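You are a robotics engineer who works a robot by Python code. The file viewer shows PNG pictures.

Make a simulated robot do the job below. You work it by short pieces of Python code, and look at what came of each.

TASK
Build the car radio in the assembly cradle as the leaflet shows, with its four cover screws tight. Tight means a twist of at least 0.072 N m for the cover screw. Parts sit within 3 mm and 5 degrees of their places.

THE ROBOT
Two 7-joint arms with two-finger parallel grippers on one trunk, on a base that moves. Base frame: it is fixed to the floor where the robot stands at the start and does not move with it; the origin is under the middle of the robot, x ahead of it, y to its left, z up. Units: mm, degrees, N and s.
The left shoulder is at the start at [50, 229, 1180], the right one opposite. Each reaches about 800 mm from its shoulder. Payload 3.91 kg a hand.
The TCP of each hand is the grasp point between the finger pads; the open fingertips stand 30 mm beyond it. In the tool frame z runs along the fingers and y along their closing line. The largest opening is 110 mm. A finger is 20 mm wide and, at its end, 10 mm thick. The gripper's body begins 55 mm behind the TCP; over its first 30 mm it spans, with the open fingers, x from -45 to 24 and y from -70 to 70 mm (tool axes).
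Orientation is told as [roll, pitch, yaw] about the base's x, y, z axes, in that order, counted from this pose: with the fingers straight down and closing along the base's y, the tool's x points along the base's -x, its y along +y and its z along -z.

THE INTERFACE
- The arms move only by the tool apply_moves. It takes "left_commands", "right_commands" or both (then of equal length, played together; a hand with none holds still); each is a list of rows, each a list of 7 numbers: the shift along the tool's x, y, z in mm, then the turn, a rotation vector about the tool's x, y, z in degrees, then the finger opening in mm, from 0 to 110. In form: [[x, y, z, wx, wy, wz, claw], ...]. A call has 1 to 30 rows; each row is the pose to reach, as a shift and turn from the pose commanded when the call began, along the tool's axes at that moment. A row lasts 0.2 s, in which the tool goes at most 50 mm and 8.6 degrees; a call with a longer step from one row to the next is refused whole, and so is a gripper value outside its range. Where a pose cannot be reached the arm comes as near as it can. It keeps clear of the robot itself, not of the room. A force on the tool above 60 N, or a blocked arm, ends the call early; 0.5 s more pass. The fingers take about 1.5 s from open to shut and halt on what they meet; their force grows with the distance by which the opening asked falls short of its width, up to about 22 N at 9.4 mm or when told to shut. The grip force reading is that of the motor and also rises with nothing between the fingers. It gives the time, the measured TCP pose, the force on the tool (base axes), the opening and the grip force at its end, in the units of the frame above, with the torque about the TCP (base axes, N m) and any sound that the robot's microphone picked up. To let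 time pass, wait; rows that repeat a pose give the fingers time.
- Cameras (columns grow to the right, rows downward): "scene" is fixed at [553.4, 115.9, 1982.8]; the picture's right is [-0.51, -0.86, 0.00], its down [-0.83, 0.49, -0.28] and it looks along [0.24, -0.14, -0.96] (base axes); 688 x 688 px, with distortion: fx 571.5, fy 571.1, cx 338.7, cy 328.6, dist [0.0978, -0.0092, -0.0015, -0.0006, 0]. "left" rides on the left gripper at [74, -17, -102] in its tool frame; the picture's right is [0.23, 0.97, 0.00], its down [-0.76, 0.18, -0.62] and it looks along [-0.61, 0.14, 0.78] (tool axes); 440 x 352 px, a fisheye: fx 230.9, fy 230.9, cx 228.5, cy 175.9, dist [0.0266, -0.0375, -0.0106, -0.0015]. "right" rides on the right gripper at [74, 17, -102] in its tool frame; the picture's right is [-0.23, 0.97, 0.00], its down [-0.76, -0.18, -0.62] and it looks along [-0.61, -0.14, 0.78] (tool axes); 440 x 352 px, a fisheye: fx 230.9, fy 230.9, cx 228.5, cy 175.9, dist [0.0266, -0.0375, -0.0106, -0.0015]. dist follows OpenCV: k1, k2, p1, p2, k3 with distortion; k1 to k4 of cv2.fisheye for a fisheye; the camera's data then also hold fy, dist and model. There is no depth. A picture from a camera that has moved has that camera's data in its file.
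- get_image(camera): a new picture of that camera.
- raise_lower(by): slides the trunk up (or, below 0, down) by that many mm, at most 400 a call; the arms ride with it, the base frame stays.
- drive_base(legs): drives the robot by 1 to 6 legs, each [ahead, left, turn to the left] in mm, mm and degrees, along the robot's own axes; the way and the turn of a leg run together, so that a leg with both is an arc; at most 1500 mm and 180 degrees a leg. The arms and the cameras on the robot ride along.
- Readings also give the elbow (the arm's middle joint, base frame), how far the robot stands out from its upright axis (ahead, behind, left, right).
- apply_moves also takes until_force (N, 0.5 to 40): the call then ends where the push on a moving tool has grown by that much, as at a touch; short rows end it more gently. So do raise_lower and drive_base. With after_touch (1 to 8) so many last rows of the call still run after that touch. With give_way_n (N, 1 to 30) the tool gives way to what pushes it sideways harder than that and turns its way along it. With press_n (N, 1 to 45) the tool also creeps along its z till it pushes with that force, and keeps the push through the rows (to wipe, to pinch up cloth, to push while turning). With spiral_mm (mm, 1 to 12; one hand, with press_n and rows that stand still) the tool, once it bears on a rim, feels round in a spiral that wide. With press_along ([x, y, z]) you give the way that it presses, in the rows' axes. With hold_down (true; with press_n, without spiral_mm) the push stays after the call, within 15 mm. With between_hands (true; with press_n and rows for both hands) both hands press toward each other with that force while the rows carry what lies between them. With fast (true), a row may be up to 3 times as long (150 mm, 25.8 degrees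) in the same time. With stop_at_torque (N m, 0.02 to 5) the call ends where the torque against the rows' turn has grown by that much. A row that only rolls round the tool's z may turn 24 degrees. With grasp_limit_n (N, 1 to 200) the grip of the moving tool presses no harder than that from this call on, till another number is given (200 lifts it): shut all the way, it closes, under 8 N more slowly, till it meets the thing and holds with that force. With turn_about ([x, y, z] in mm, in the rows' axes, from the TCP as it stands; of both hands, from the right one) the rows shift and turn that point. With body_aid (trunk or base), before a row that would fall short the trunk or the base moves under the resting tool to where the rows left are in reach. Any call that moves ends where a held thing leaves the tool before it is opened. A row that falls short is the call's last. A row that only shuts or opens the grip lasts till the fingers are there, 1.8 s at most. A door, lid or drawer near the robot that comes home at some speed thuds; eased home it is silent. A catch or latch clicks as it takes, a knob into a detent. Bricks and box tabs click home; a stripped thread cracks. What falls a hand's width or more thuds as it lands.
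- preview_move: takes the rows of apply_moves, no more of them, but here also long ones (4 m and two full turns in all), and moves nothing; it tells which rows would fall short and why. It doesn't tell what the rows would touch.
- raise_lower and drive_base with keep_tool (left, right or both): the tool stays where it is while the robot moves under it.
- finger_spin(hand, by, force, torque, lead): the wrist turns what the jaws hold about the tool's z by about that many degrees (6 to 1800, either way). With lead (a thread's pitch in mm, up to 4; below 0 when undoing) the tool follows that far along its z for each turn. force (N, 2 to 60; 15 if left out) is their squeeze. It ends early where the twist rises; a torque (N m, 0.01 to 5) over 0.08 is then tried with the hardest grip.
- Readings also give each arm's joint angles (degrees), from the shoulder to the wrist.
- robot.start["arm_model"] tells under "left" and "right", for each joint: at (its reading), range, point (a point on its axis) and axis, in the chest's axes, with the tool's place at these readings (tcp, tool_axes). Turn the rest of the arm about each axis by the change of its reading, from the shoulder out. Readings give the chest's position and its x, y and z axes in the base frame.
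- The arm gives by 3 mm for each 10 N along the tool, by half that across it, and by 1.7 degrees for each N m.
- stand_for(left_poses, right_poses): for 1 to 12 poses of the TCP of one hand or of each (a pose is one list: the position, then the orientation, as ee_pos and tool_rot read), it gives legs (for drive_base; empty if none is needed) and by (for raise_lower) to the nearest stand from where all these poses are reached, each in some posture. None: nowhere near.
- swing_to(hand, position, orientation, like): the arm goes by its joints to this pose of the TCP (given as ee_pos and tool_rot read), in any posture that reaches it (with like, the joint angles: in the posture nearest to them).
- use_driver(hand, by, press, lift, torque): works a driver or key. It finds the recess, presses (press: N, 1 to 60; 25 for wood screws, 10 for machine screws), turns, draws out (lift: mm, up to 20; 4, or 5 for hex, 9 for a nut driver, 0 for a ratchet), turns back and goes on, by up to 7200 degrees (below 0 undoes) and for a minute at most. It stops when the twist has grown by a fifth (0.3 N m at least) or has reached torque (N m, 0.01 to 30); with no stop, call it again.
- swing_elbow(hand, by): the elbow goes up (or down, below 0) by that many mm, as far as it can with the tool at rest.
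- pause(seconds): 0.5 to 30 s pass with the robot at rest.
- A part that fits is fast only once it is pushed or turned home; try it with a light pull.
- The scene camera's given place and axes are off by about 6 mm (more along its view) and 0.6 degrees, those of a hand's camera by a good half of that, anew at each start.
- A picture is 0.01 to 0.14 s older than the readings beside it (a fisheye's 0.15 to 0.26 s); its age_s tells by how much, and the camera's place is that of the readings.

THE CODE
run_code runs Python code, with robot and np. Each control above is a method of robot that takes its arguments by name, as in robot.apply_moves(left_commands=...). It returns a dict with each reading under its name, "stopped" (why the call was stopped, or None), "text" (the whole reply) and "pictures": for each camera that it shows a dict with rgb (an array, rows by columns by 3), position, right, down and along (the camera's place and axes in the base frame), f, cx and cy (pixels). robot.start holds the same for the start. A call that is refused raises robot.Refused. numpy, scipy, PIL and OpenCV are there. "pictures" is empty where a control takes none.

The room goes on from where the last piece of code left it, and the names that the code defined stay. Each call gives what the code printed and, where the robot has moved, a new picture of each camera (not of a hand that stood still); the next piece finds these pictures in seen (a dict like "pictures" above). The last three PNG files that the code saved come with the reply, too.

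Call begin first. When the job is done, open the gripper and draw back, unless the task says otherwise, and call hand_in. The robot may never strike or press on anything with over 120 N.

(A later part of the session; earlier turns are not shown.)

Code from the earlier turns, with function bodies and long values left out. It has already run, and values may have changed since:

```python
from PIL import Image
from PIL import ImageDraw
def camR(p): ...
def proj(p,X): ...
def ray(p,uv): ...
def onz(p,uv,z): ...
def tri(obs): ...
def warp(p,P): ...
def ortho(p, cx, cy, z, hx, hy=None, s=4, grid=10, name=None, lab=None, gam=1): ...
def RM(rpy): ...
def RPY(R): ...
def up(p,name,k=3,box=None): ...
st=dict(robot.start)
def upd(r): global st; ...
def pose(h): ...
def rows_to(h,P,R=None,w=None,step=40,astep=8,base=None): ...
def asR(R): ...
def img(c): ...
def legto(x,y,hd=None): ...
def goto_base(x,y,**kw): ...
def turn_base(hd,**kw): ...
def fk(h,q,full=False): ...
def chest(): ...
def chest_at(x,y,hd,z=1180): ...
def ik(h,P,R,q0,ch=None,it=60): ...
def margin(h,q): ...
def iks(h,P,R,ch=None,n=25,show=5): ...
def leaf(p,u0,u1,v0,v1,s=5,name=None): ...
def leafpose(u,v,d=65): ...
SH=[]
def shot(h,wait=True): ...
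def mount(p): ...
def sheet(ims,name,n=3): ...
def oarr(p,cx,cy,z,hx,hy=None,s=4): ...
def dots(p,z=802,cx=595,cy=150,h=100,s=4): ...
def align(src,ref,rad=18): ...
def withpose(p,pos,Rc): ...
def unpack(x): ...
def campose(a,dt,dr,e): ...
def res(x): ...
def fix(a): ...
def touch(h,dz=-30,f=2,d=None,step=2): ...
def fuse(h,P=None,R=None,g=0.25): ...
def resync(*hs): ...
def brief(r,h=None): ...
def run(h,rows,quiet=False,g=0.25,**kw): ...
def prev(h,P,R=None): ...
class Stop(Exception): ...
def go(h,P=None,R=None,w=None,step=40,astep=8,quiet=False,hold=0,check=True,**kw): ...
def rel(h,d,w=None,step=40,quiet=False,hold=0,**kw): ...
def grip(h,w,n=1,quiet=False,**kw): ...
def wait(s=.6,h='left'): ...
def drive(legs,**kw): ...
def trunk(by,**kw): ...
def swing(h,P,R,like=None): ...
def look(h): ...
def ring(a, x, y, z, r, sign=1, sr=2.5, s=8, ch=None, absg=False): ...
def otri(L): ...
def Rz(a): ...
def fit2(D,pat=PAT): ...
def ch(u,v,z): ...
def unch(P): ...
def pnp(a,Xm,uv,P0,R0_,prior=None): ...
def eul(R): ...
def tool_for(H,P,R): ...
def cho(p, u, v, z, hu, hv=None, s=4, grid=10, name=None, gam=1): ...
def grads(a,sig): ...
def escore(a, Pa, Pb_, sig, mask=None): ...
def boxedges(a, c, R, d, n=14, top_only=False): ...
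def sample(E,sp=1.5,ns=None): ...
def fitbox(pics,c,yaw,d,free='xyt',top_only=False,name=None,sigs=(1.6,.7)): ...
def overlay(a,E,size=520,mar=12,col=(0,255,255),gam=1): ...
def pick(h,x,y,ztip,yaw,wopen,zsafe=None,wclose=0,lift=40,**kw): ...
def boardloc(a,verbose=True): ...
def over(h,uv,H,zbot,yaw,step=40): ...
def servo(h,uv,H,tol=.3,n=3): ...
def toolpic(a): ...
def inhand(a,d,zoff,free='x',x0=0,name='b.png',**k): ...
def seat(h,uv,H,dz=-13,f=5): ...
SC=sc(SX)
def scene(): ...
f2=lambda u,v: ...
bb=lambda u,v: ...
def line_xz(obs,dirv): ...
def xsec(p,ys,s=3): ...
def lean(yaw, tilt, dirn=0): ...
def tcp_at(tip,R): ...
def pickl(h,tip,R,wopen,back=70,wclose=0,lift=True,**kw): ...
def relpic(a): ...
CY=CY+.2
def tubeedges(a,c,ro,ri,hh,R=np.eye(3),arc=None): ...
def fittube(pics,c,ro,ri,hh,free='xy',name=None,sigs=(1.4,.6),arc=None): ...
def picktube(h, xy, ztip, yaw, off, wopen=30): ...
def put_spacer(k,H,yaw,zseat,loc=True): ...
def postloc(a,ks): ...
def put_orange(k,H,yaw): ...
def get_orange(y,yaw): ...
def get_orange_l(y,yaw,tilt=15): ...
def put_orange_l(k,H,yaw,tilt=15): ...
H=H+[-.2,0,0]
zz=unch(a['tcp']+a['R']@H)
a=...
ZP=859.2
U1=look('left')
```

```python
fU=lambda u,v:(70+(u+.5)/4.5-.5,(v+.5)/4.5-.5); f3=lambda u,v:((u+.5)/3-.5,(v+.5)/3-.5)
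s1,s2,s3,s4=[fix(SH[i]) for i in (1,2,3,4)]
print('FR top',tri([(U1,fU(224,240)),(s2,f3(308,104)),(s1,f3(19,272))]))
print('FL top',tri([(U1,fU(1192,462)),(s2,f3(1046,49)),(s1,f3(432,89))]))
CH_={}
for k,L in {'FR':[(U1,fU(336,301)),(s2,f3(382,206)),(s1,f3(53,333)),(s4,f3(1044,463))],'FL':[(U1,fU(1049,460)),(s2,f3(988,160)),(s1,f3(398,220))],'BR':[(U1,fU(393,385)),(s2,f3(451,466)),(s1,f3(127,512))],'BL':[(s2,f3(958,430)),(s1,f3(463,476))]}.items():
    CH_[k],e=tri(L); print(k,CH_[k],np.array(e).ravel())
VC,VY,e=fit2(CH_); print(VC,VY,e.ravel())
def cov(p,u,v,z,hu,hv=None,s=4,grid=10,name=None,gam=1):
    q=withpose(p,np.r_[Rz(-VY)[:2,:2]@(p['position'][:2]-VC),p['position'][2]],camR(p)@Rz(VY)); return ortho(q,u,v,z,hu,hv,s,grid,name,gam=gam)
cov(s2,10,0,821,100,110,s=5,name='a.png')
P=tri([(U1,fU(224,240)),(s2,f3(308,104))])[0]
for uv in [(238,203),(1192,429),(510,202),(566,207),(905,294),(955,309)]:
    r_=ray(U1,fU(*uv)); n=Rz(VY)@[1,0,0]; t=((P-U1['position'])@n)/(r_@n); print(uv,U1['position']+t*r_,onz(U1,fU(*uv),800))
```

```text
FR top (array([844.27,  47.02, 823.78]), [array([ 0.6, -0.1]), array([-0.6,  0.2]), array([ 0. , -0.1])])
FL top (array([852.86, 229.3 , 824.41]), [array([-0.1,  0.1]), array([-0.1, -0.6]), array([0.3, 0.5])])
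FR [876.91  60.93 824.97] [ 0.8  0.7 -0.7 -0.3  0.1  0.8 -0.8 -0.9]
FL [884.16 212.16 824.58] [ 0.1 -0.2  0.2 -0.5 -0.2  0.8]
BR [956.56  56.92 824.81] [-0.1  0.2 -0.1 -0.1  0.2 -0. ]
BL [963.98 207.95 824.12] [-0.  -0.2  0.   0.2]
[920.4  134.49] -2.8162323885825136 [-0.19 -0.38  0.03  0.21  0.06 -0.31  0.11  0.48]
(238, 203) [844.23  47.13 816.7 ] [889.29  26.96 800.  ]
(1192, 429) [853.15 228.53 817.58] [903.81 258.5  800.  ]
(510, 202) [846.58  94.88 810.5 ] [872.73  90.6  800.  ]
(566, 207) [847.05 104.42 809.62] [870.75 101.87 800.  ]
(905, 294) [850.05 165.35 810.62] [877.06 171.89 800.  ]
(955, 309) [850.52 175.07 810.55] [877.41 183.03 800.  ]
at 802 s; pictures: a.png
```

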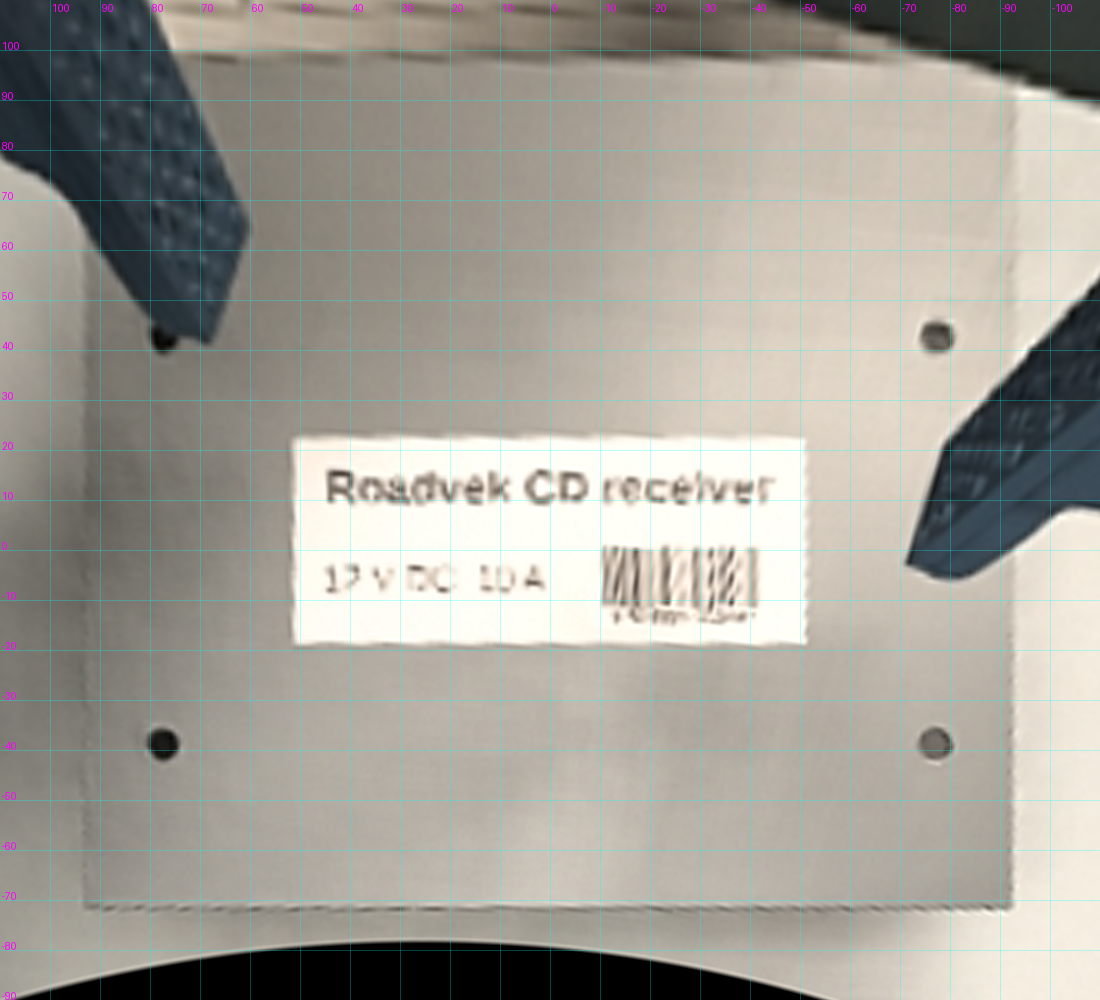

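```python
go('left',[760,60,960],[0,-20,-10],w=40,quiet=True); go('left',[600,-120,980],[0,0,-55],quiet=True); print(st['left_joint angles'])
goto_base(165,60); turn_base(0); goto_base(165,-350)
g=onz(SC,bb(1112,1067),816); print(g)
go('left',[g[0]+40,g[1]+60,940],[0,0,-20],quiet=True); go('left',[g[0],g[1],890],[0,0,-40],quiet=True); a=look('left'); print(st['left_joint angles'],st['left_elbow'])
y=fittube([a],[g[0],g[1],800],7.5,4.5,17,'xy',name='a.png',sigs=(2,1.2,.6))
```

```text
[77.7, 53.9, -66.6, 116.7, 89.6, -105.3, 69.1]
base [168.3, 61.6, -62.6] L [547.3, -189.2, 980.6] R [100.9, -277.2, 972.0] 
base [163.8, 65.1, -0.1] L [565.4, 287.7, 980.3] R [439.8, -148.3, 972.5] 
base [166.6, -347.0, -0.3] L [567.8, -126.7, 980.8] R [439.1, -562.3, 972.2] 
[ 486.74 -317.92  816.  ]
[73.7, 22.8, -83.6, 120.5, 77.0, -97.5, 56.4] [500.3, -18.7, 1044.3]
tube [ 486.41 -320.15  800.      7.5     4.5    17.  ]
at 818 s; pictures: scene, right, left, a.png
```

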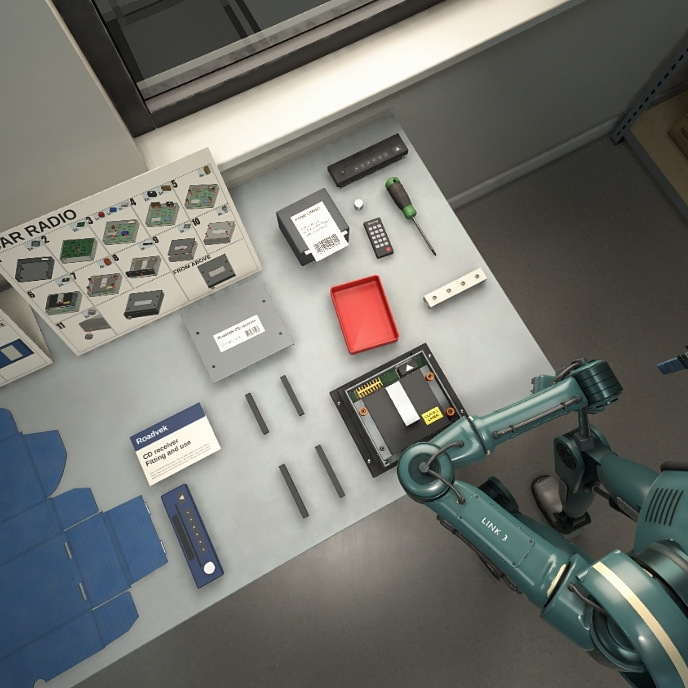

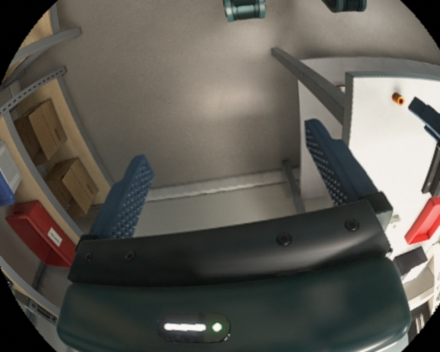

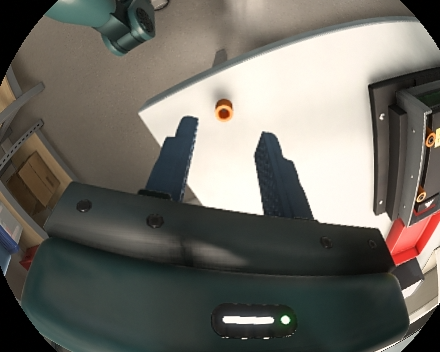

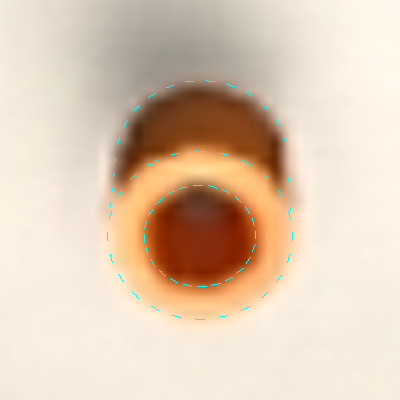

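```python
H=get_orange(y,-40); go('left',[560,-150,945],[0,0,-70],quiet=True); put_orange('FL',H,CY-90)
```

```text
L p[ 489.2 -321.4  841.1] r[  0.    0.  -39.8] F[ 0.8  0.2 -0.8] T[ 0.01 -0.01  0.  ] w29.7 g0.1 t820.8 | stops so far: 1
L p[ 489.1 -321.4  840.9] r[ -0.1   0.1 -39.8] F[ 0.   0.1 -0.1] T[-0.01  0.01 -0.02] w13.5 g21.4 t821.6 | stops so far: 1
L p[ 487.9 -321.5  880.9] r[  0.    0.  -39.8] F[-0.7  0.5 -0.3] T[0.   0.04 0.  ] w13.5 g21.8 t823.9 | stops so far: 1
tube [ -0.81   0.   -41.64   7.5    4.5   17.5 ]
   FL [ 0.58 -0.55] 2.5 [ 0.64 -0.42] 3.0
err [-0.06 -0.36]
L p[567.6  -1.1 895.5] r[  0.2  -0.1 -92.8] F[-1.6 -0.2  1.6] T[-0.01  0.09  0.  ] w13.2 g22.5 t833.2 | stops so far: 1
L p[567.8  -0.6 883.4] r[  0.2   0.  -92.8] F[-0.1 -0.3  0.8] T[ 0.03  0.03 -0.04] w13.2 g21.7 t836.1 | stops so far: 1 / stopped in row 12 (left hand): the force on the tool changed by as much as was asked
bottom at 842.3202509489623
L p[569.    0.1 883.2] r[ -0.2   0.1 -92.8] F[ 0.6 -0.1 -0.4] T[0.01 0.01 0.  ] w21.2 g0.0 t838.3 | stops so far: 1
at 840 s; pictures: scene, left, b.png, c.png
```

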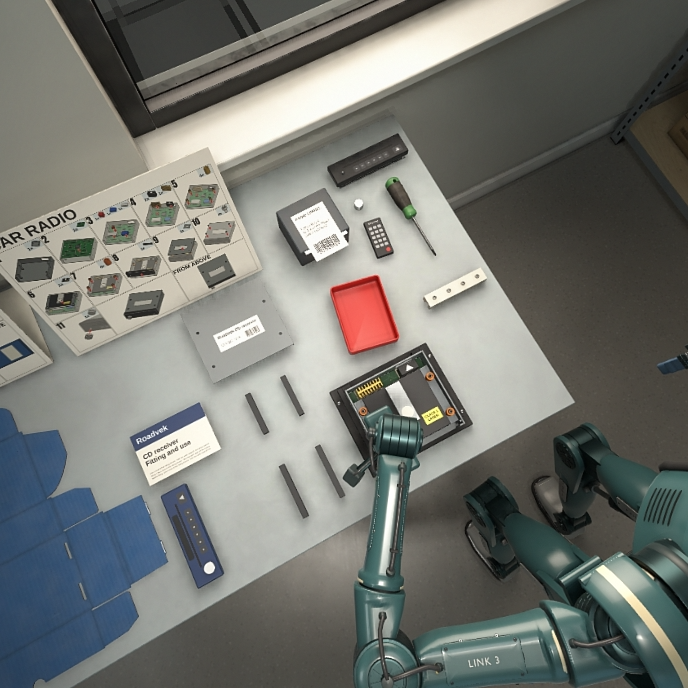

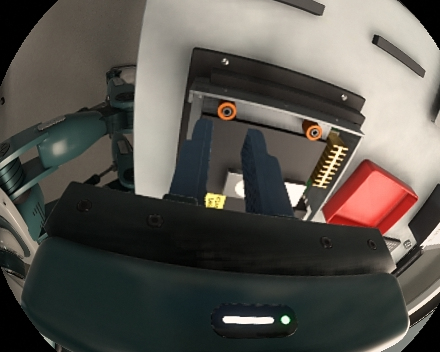

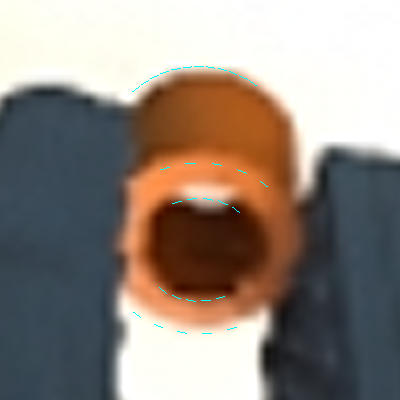

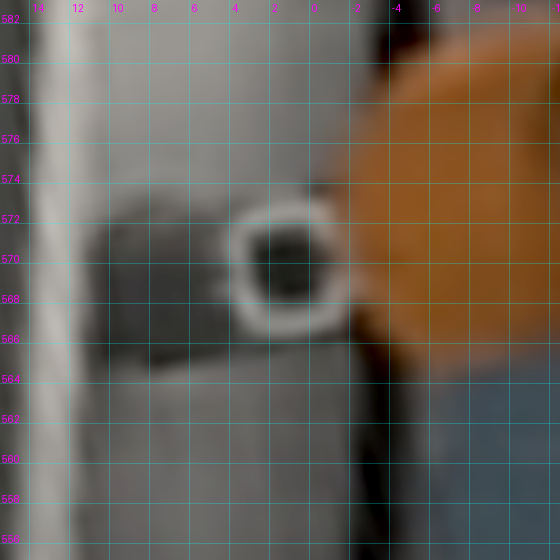

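```python
GV={}
go('left',ch(-20,60,905),[0,0,CY],w=110,quiet=True); grip('left',110,quiet=True); GV['l1']=look('left')
go('left',ch(-20,-55,905),[0,0,CY],quiet=True); GV['r1']=look('left')
go('left',ch(-70,-40,905),[0,0,CY+90],quiet=True); GV['r2']=look('left')
go('left',ch(-70,0,905),[0,0,CY],quiet=True);go('left',ch(-60,40,905),[0,0,CY-90],quiet=True); GV['l2']=look('left')
def postpic(a,ks):
    E=postloc(a,ks); e=np.median(E,0); return withpose(a,unch(a['position']-np.r_[e,0]),camR(a)@Rz(CY))
GP={k:postpic(a,['FL'] if k[0]=='l' else ['FR']) for k,a in GV.items()}
sheet([ortho(GP[k],-60,78 if k[0]=='l' else -78,ZP,24,s=14,grid=2,lab=4,gam=.7) if 0 else ortho(GP[k],-60,78 if k[0]=='l' else -78,ZP,24,s=14,grid=4,gam=.7) for k in('l1','r1','l2','r2')],'a.png',2)
```

```text
FL [-0.24  0.51] 3.5 [-0.17  0.45] 3.8
   FR [0.64 0.07] 4.1 [ 0.7 -0.3] 4.3
   FR [ 0.2  -0.43] 3.4 [-0.11 -0.3 ] 3.4
   FL [-0.05 -0.86] 3.5 [ 0.08 -1.11] 3.9
at 854 s; pictures: scene, left, a.png
```

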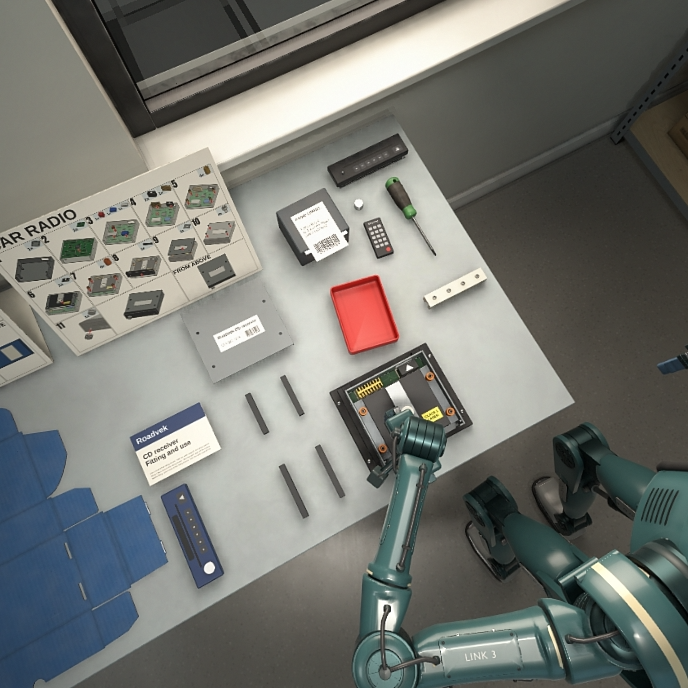

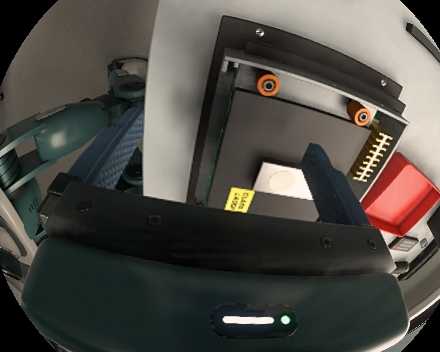

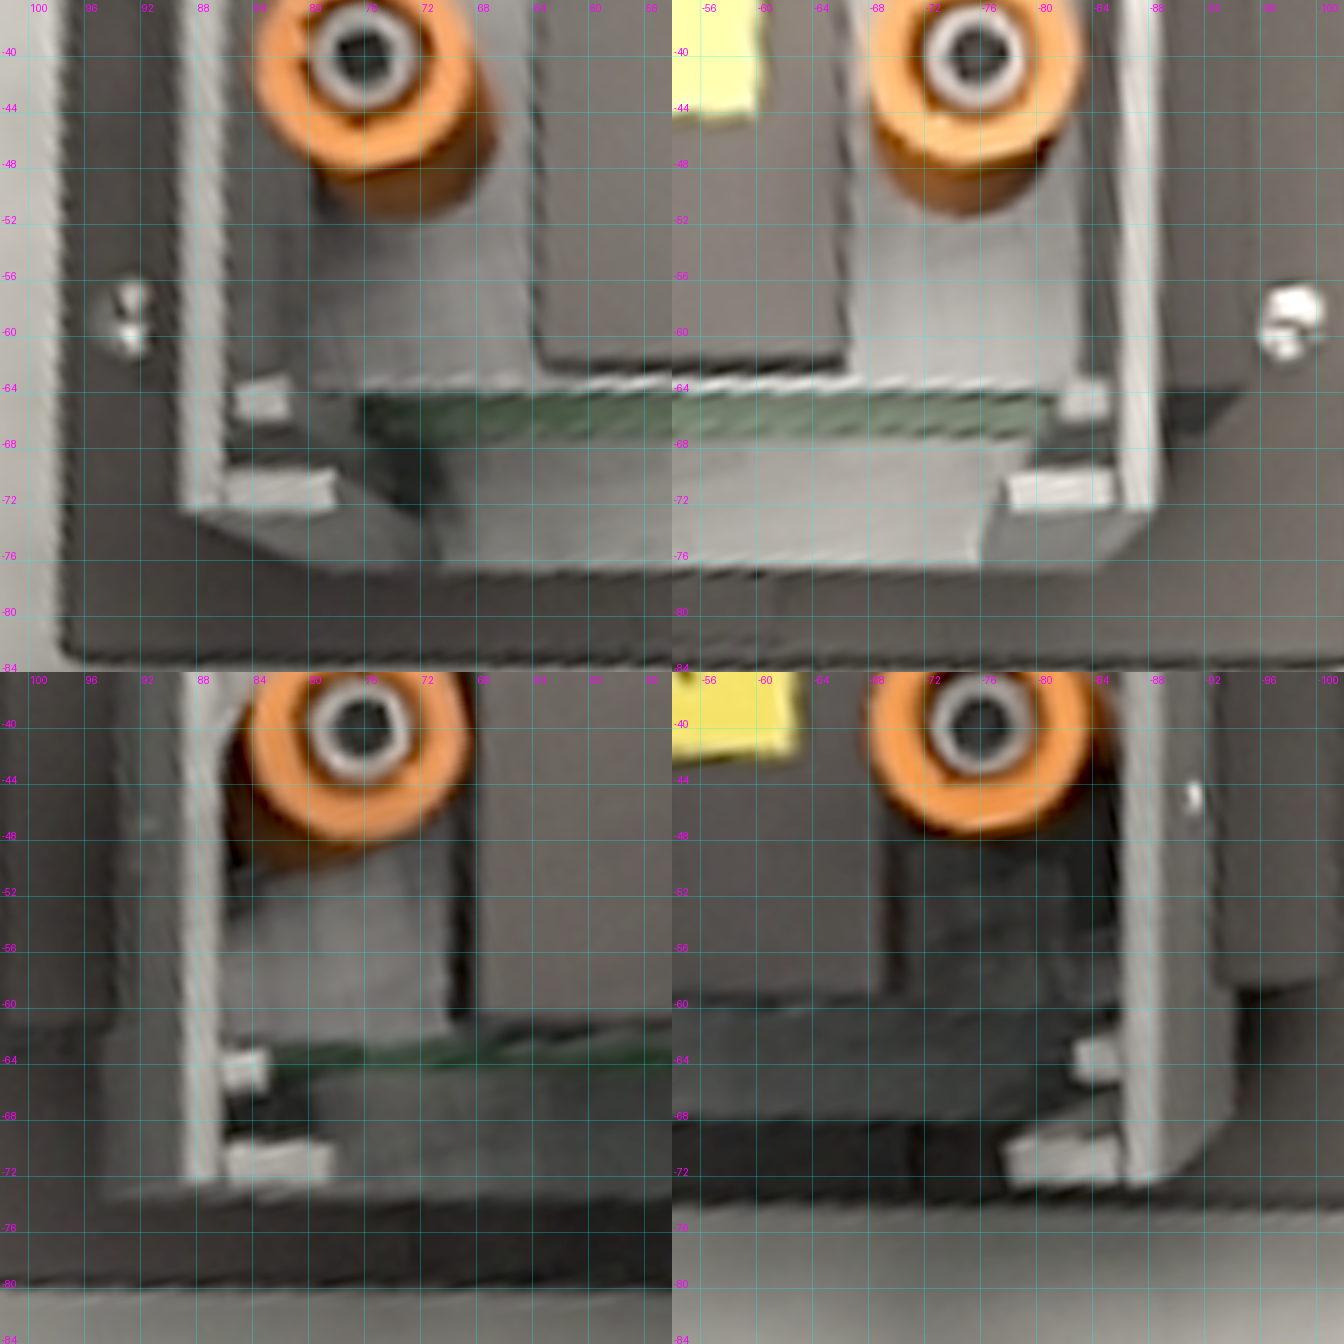

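```python
go('left',[560,-100,980],[0,0,0],quiet=True)
goto_base(165,-715); goto_base(690,-715); print(st['chest position'])
go('left',[1090,-300,930],[0,-12,0],quiet=True); PA=[look('left')]
go('left',[1075,-360,900],[0,-25,0],quiet=True); PA.append(look('left'))
go('left',[1075,-245,920],[0,-20,0],quiet=True); PA.append(look('left'))
go('left',[1090,-300,960],[0,-5,30],quiet=True); go('left',[1100,-390,930],lean(80,20,80),quiet=True); PA.append(look('left'))
sheet([Image.fromarray((255*(a['rgb']/255.)**.7).astype(np.uint8)).crop((60,0,400,200)).resize((850,500),Image.BICUBIC) for a in PA],'a.png',2)
```

```text
base [163.3, -717.9, -0.3] L [558.7, -470.6, 979.9] R [435.9, -931.0, 971.8] 
base [684.7, -715.3, -0.2] L [1081.8, -467.3, 980.0] R [961.7, -928.1, 972.8] 
[687.6, -715.5, 1111.2]
at 873 s; pictures: scene, right, left, a.png
```

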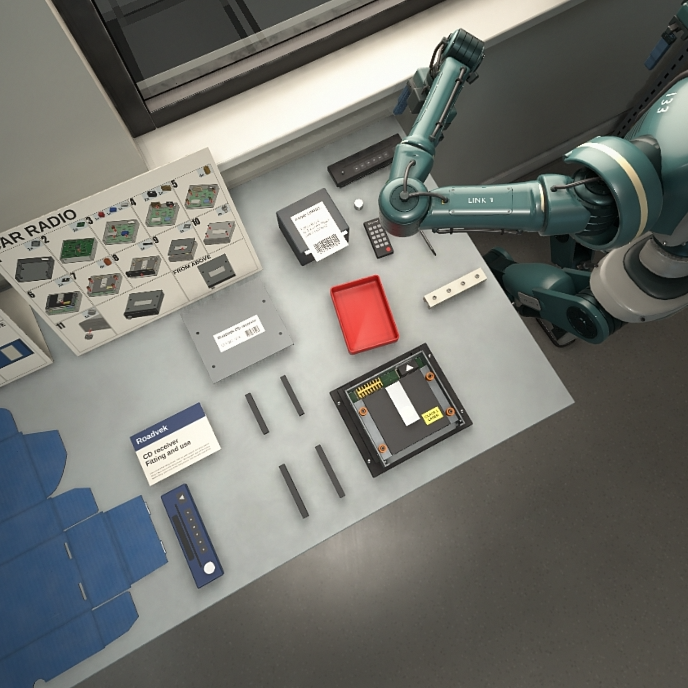

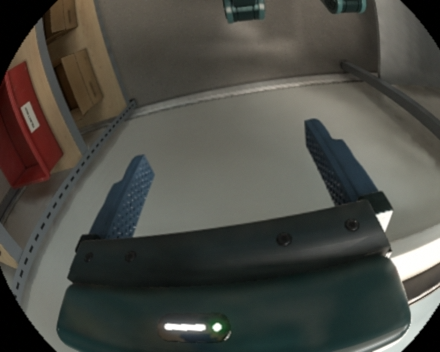

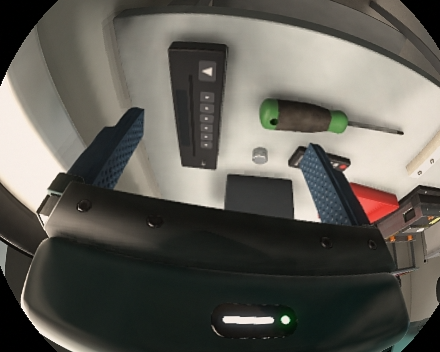

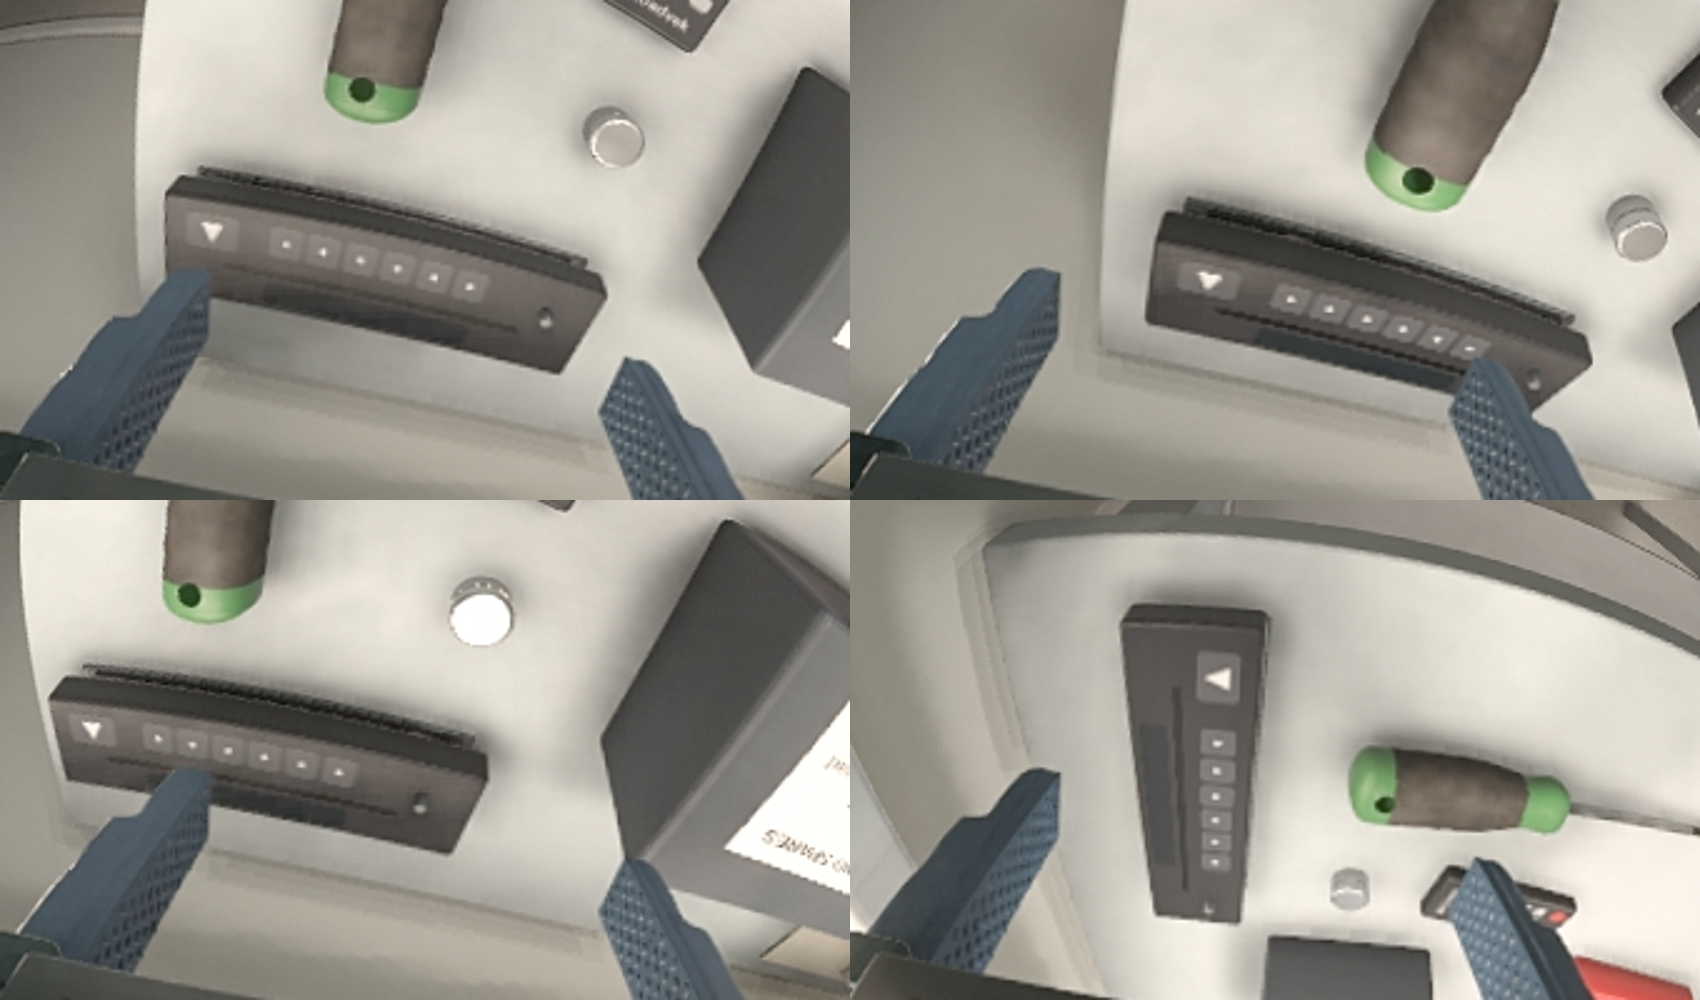

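```python
fs=lambda u,v:(60+(u%850+.5)/2.5-.5,(v%500+.5)/2.5-.5)
c1=tri([(PA[0],fs(166,193)),(PA[1],fs(1157,240)),(PA[2],fs(50,699)),(PA[3],fs(1266,626))]); print(c1)
c2=tri([(PA[0],fs(607,296)),(PA[1],fs(1592,362)),(PA[2],fs(488,777)),(PA[3],fs(1241,924))]); print(c2)
c3=tri([(PA[0],fs(560,375)),(PA[2],fs(451,855)),(PA[3],fs(1155,914))]); print(c3)
cen=(c1[0]+c3[0])/2; yw=np.degrees(np.arctan2(*(c2[0]-c1[0])[[1,0]]))-90; print(cen,yw)
FB=fitbox(PA,[cen[0],cen[1],808],yw,[np.linalg.norm(c3[0]-c2[0]),np.linalg.norm(c2[0]-c1[0]),cen[2]-808],'xyztlwh',name='a.png')
def plane(p,O,U,V,u0,u1,v0,v1,s=10,grid=2,gam=.6):
    us=u0+(np.arange(int((u1-u0)*s))+.5)/s; vs=v1-(np.arange(int((v1-v0)*s))+.5)/s; Vv,Uu=np.meshgrid(vs,us,indexing='ij')
    im=Image.fromarray((255*(warp(p,np.array(O)+Uu[...,None]*U+Vv[...,None]*V)/255.)**gam).astype(np.uint8)); d=ImageDraw.Draw(im,'RGBA')
    if grid:
        for u in np.arange(np.ceil(u0/grid)*grid,u1,grid): d.line([((u-u0)*s,0),((u-u0)*s,im.height)],fill=(0,255,255,45)); d.text(((u-u0)*s+2,2),'%g'%u,fill=(255,0,255))
        for v in np.arange(np.ceil(v0/grid)*grid,v1,grid): d.line([(0,(v1-v)*s),(im.width,(v1-v)*s)],fill=(0,255,255,45)); d.text((2,(v1-v)*s-10),'%g'%v,fill=(255,0,255))
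    return im
Rf=Rz(FB[3]); O=np.r_[FB[:2],0]-Rf[:,0]*FB[4]/2
sheet([plane(a,O,-Rf[:,1],np.array([0,0,1.]),-100,100,792,830,s=8,grid=5) for a in PA[:3]],'b.png',1)
```

```text
(array([1110.49, -399.24,  822.52]), [array([-0.5, -0.4]), array([ 0.2, -0.4]), array([-0.5, -0.9]), array([-2. ,  1.2])])
(array([1118.14, -216.69,  823.4 ]), [array([-0.3, -1. ]), array([0.3, 0.2]), array([0. , 0.2]), array([-0.5,  0.2])])
(array([1168.16, -218.28,  822.67]), [array([-0.5, -0.4]), array([ 0.3, -0.3]), array([-0.3,  0.5])])
[1139.33 -308.76  822.6 ] -2.401231511448742
box [1138.6  -309.06  806.85   -2.62   48.92  183.1    16.98]
at 873 s; pictures: a.png, b.png
```

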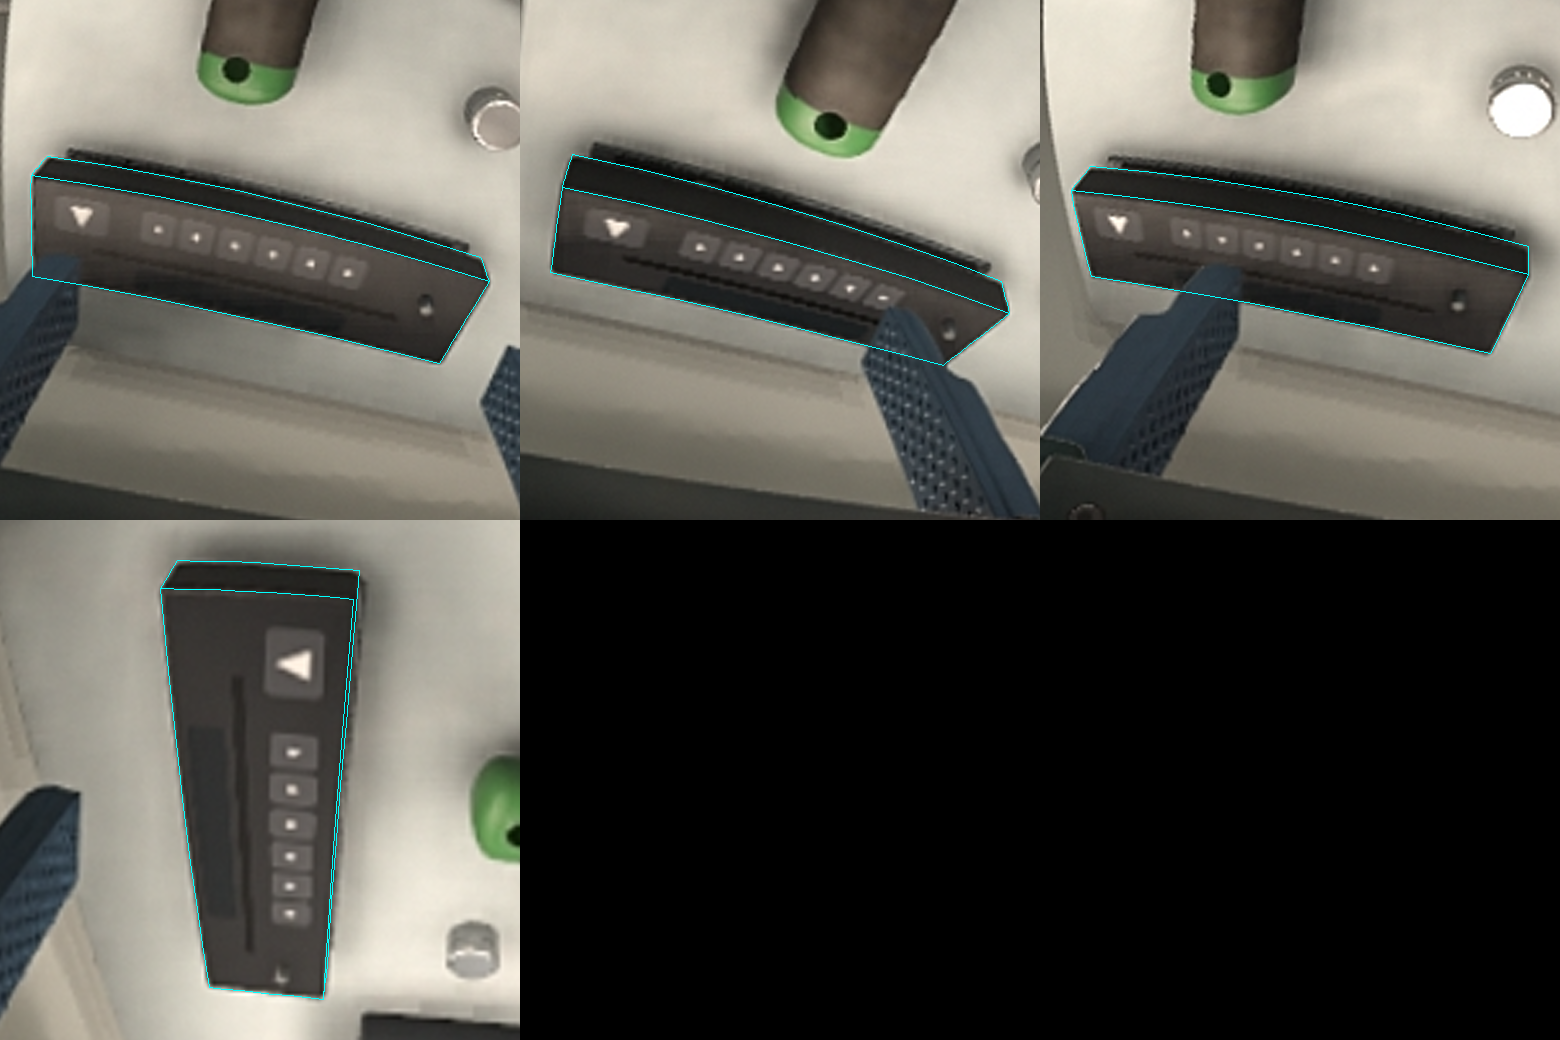

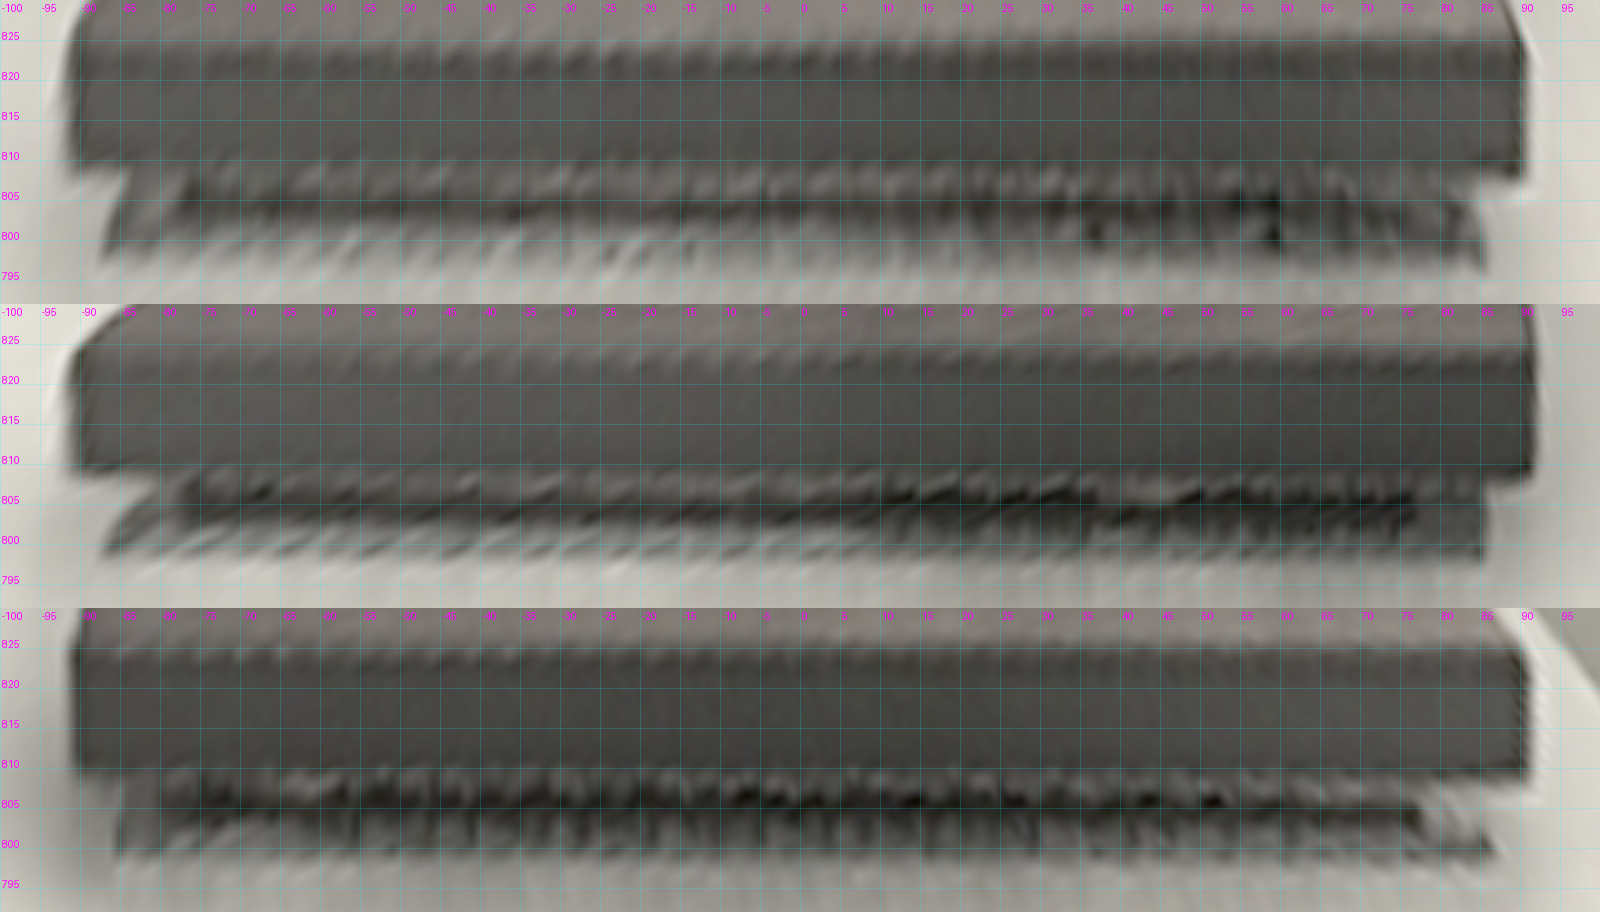

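```python
ortho(PA[0],1100,-290,816,70,80,s=6,grid=10,name='a.png')
Rp=RM([0,0,FB[3]-90])
go('left',[1080,-330,990],[0,0,10],w=94,quiet=True); go('left',[1090,-292,1000],Rp,quiet=True); go('left',[1124,-292,1000],Rp,quiet=True)
r=go('left',[1124,-292,890],Rp,step=5,until_force=3); print(st['left_joint angles'],st['left_elbow'])
a=look('left'); up(a,'b.png',3.5,(0,0,440,220))
```

```text
L p[1124.1 -291.7  890. ] r[ -0.1   0.  -92.4] F[-0.2 -0.4 -0.1] T[-0.02 -0.02  0.01] w93.8 g0.1 t885.1 | stops so far: 1
[68.0, 73.9, -68.7, 97.3, 84.1, -90.9, -69.9] [840.0, -194.5, 1078.5]
at 886 s; pictures: scene, left, a.png, b.png
```

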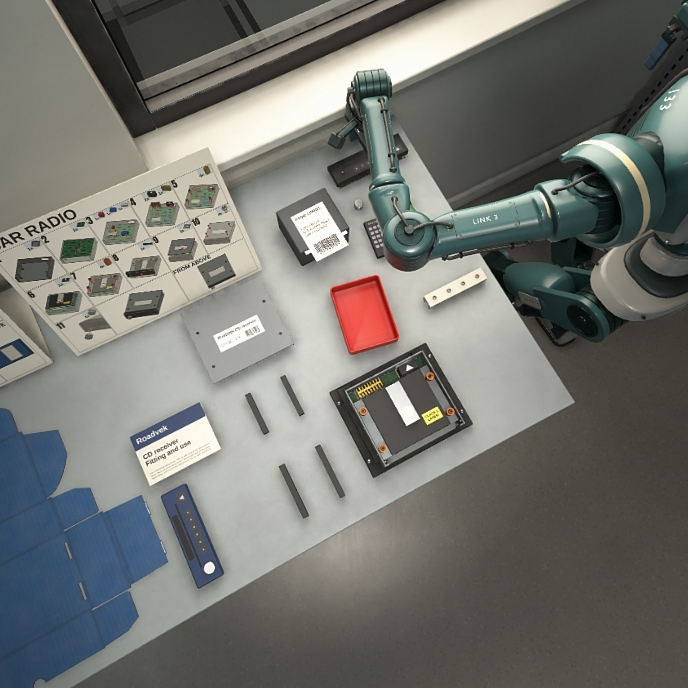

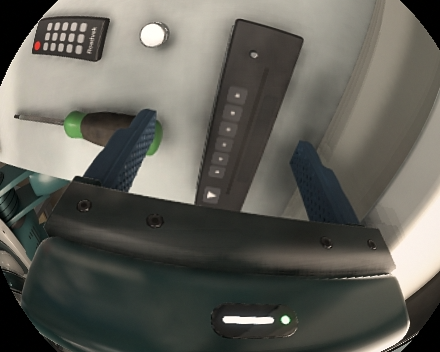

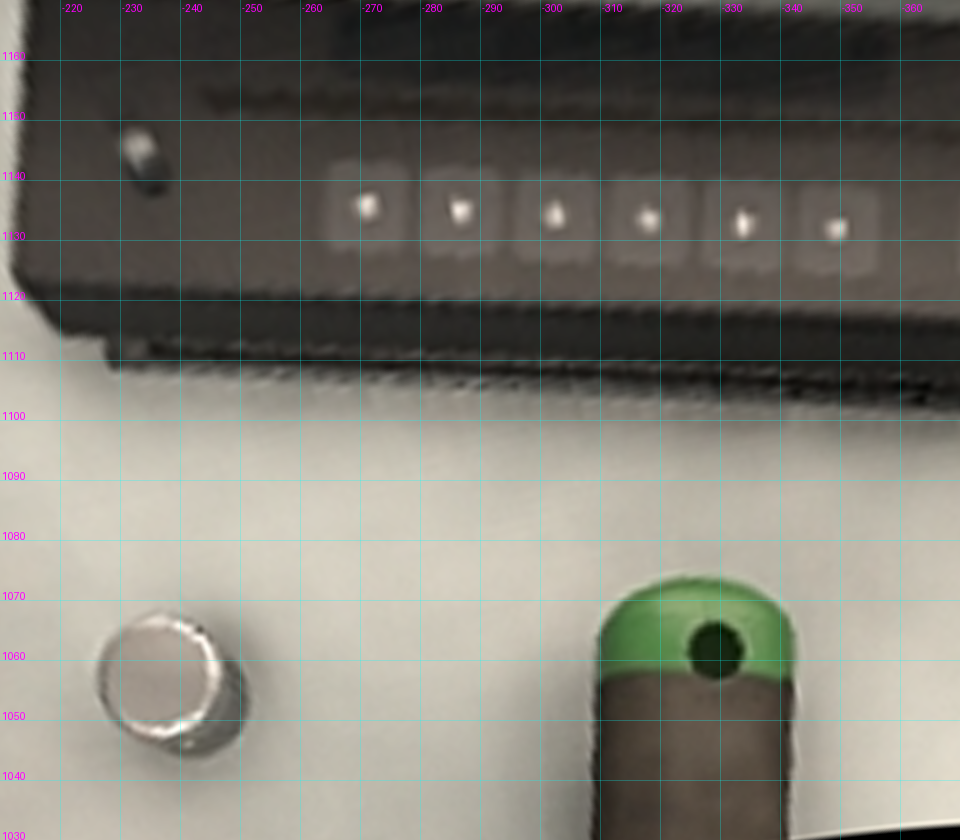

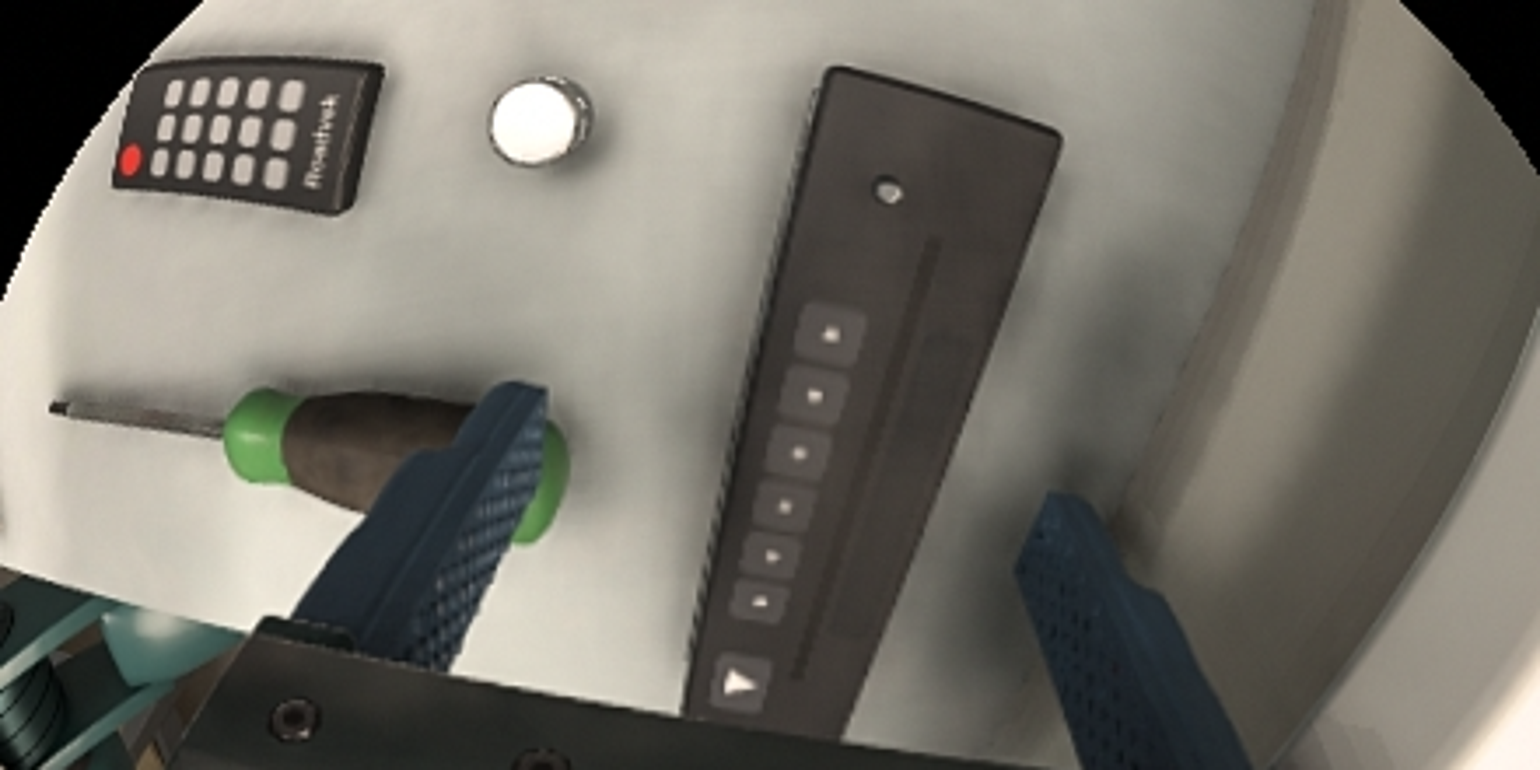

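```python
import inspect
p=look('left')
from PIL import Image
up(p,'a.png',2)
print(p['tcp'],p['R'])
print(st.keys())
```

```text
[1124.47 -291.8   891.06] [[ 0.04  1.    0.  ]
 [ 1.   -0.04 -0.  ]
 [-0.    0.   -1.  ]]
dict_keys(['stopped', 'text', 'clock', 'left_ee_pos', 'left_tool_rot', 'left_ft_force', 'left_wrist_torque', 'left_width', 'left_gripper_force', 'left_joint angles', 'left_elbow', 'right_ee_pos', 'right_tool_rot', 'right_ft_force', 'right_wrist_torque', 'right_width', 'right_gripper_force', 'right_joint angles', 'right_elbow', 'trunk travel left (down, up)', 'robot x, y, heading', 'stands out', 'chest position', 'chest axes', 'pictures', 'arm_model', "left joints allow a turn about the tool's z of", 'left_mean force', 'right_mean force', 'stopped in row 11 (left hand)', 'stopped in row 9 (left hand)', 'heard', 'stopped in row 12 (left hand)', 'stopped in row 14 (left hand)', 'stopped in row 13 (left hand)', "right joints allow a turn about the tool's z of", 'stops so far', 'stopped in leg 1', 'stopped in row 10 (left hand)', 'stopped in row 18 (left hand)', 'stopped in row 5 (left hand)', 'stopped in row 19 (left hand)', 'stopped in row 15 (left hand)', 'stopped in row 4 (left hand)', 'stopped in row 7 (left hand)', 'stopped in row 8 (left hand)'])
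at 886 s; pictures: scene, a.png
```

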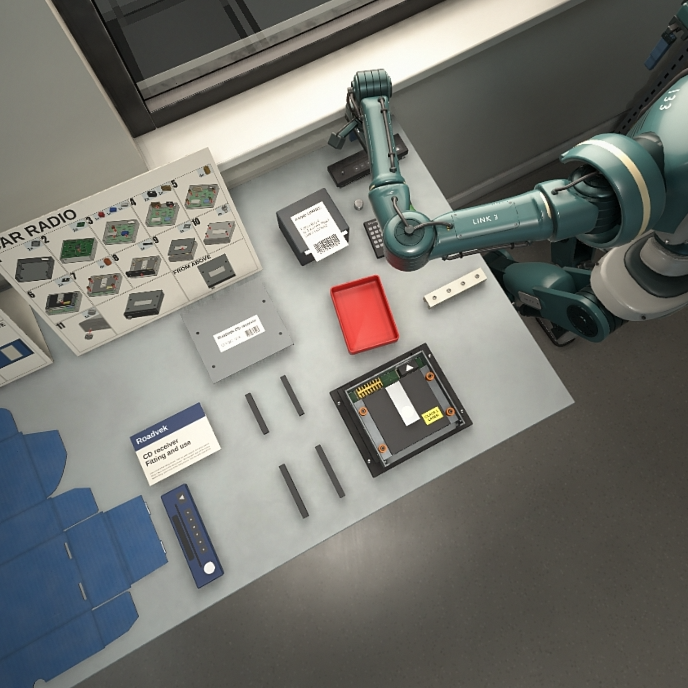

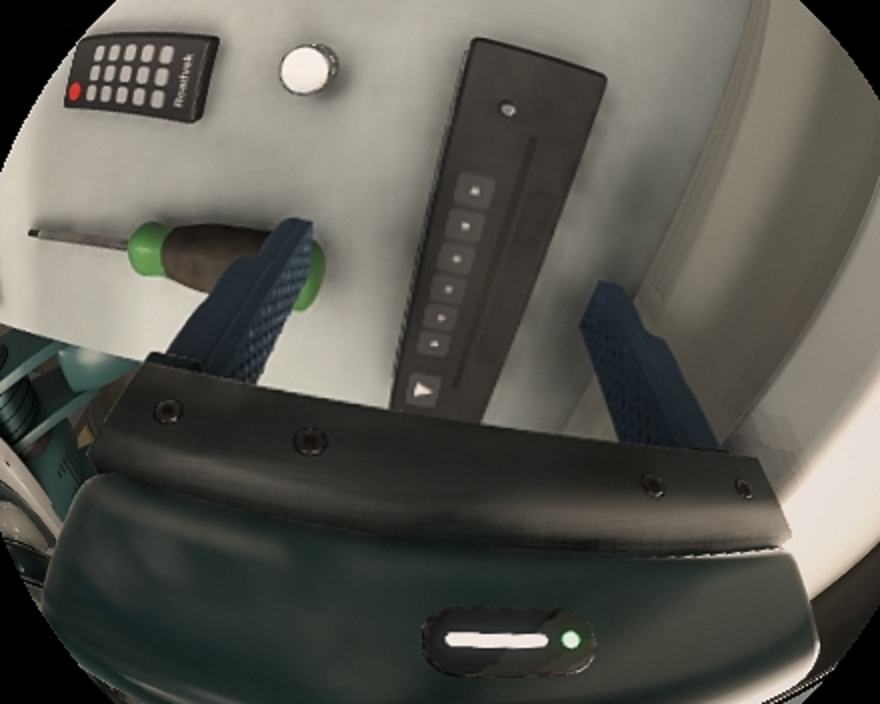

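```python
r=rel('left',[0,0,-55],step=4,until_force=4)
p=look('left'); up(p,'a.png',2)
```

```text
L p[1124.5 -290.5  835.1] r[ -0.2   0.  -92.4] F[ 0.5 -0.6 -0.6] T[0.02 0.02 0.  ] w93.8 g0.1 t889.3 | stops so far: 1
at 890 s; pictures: scene, left, a.png
```

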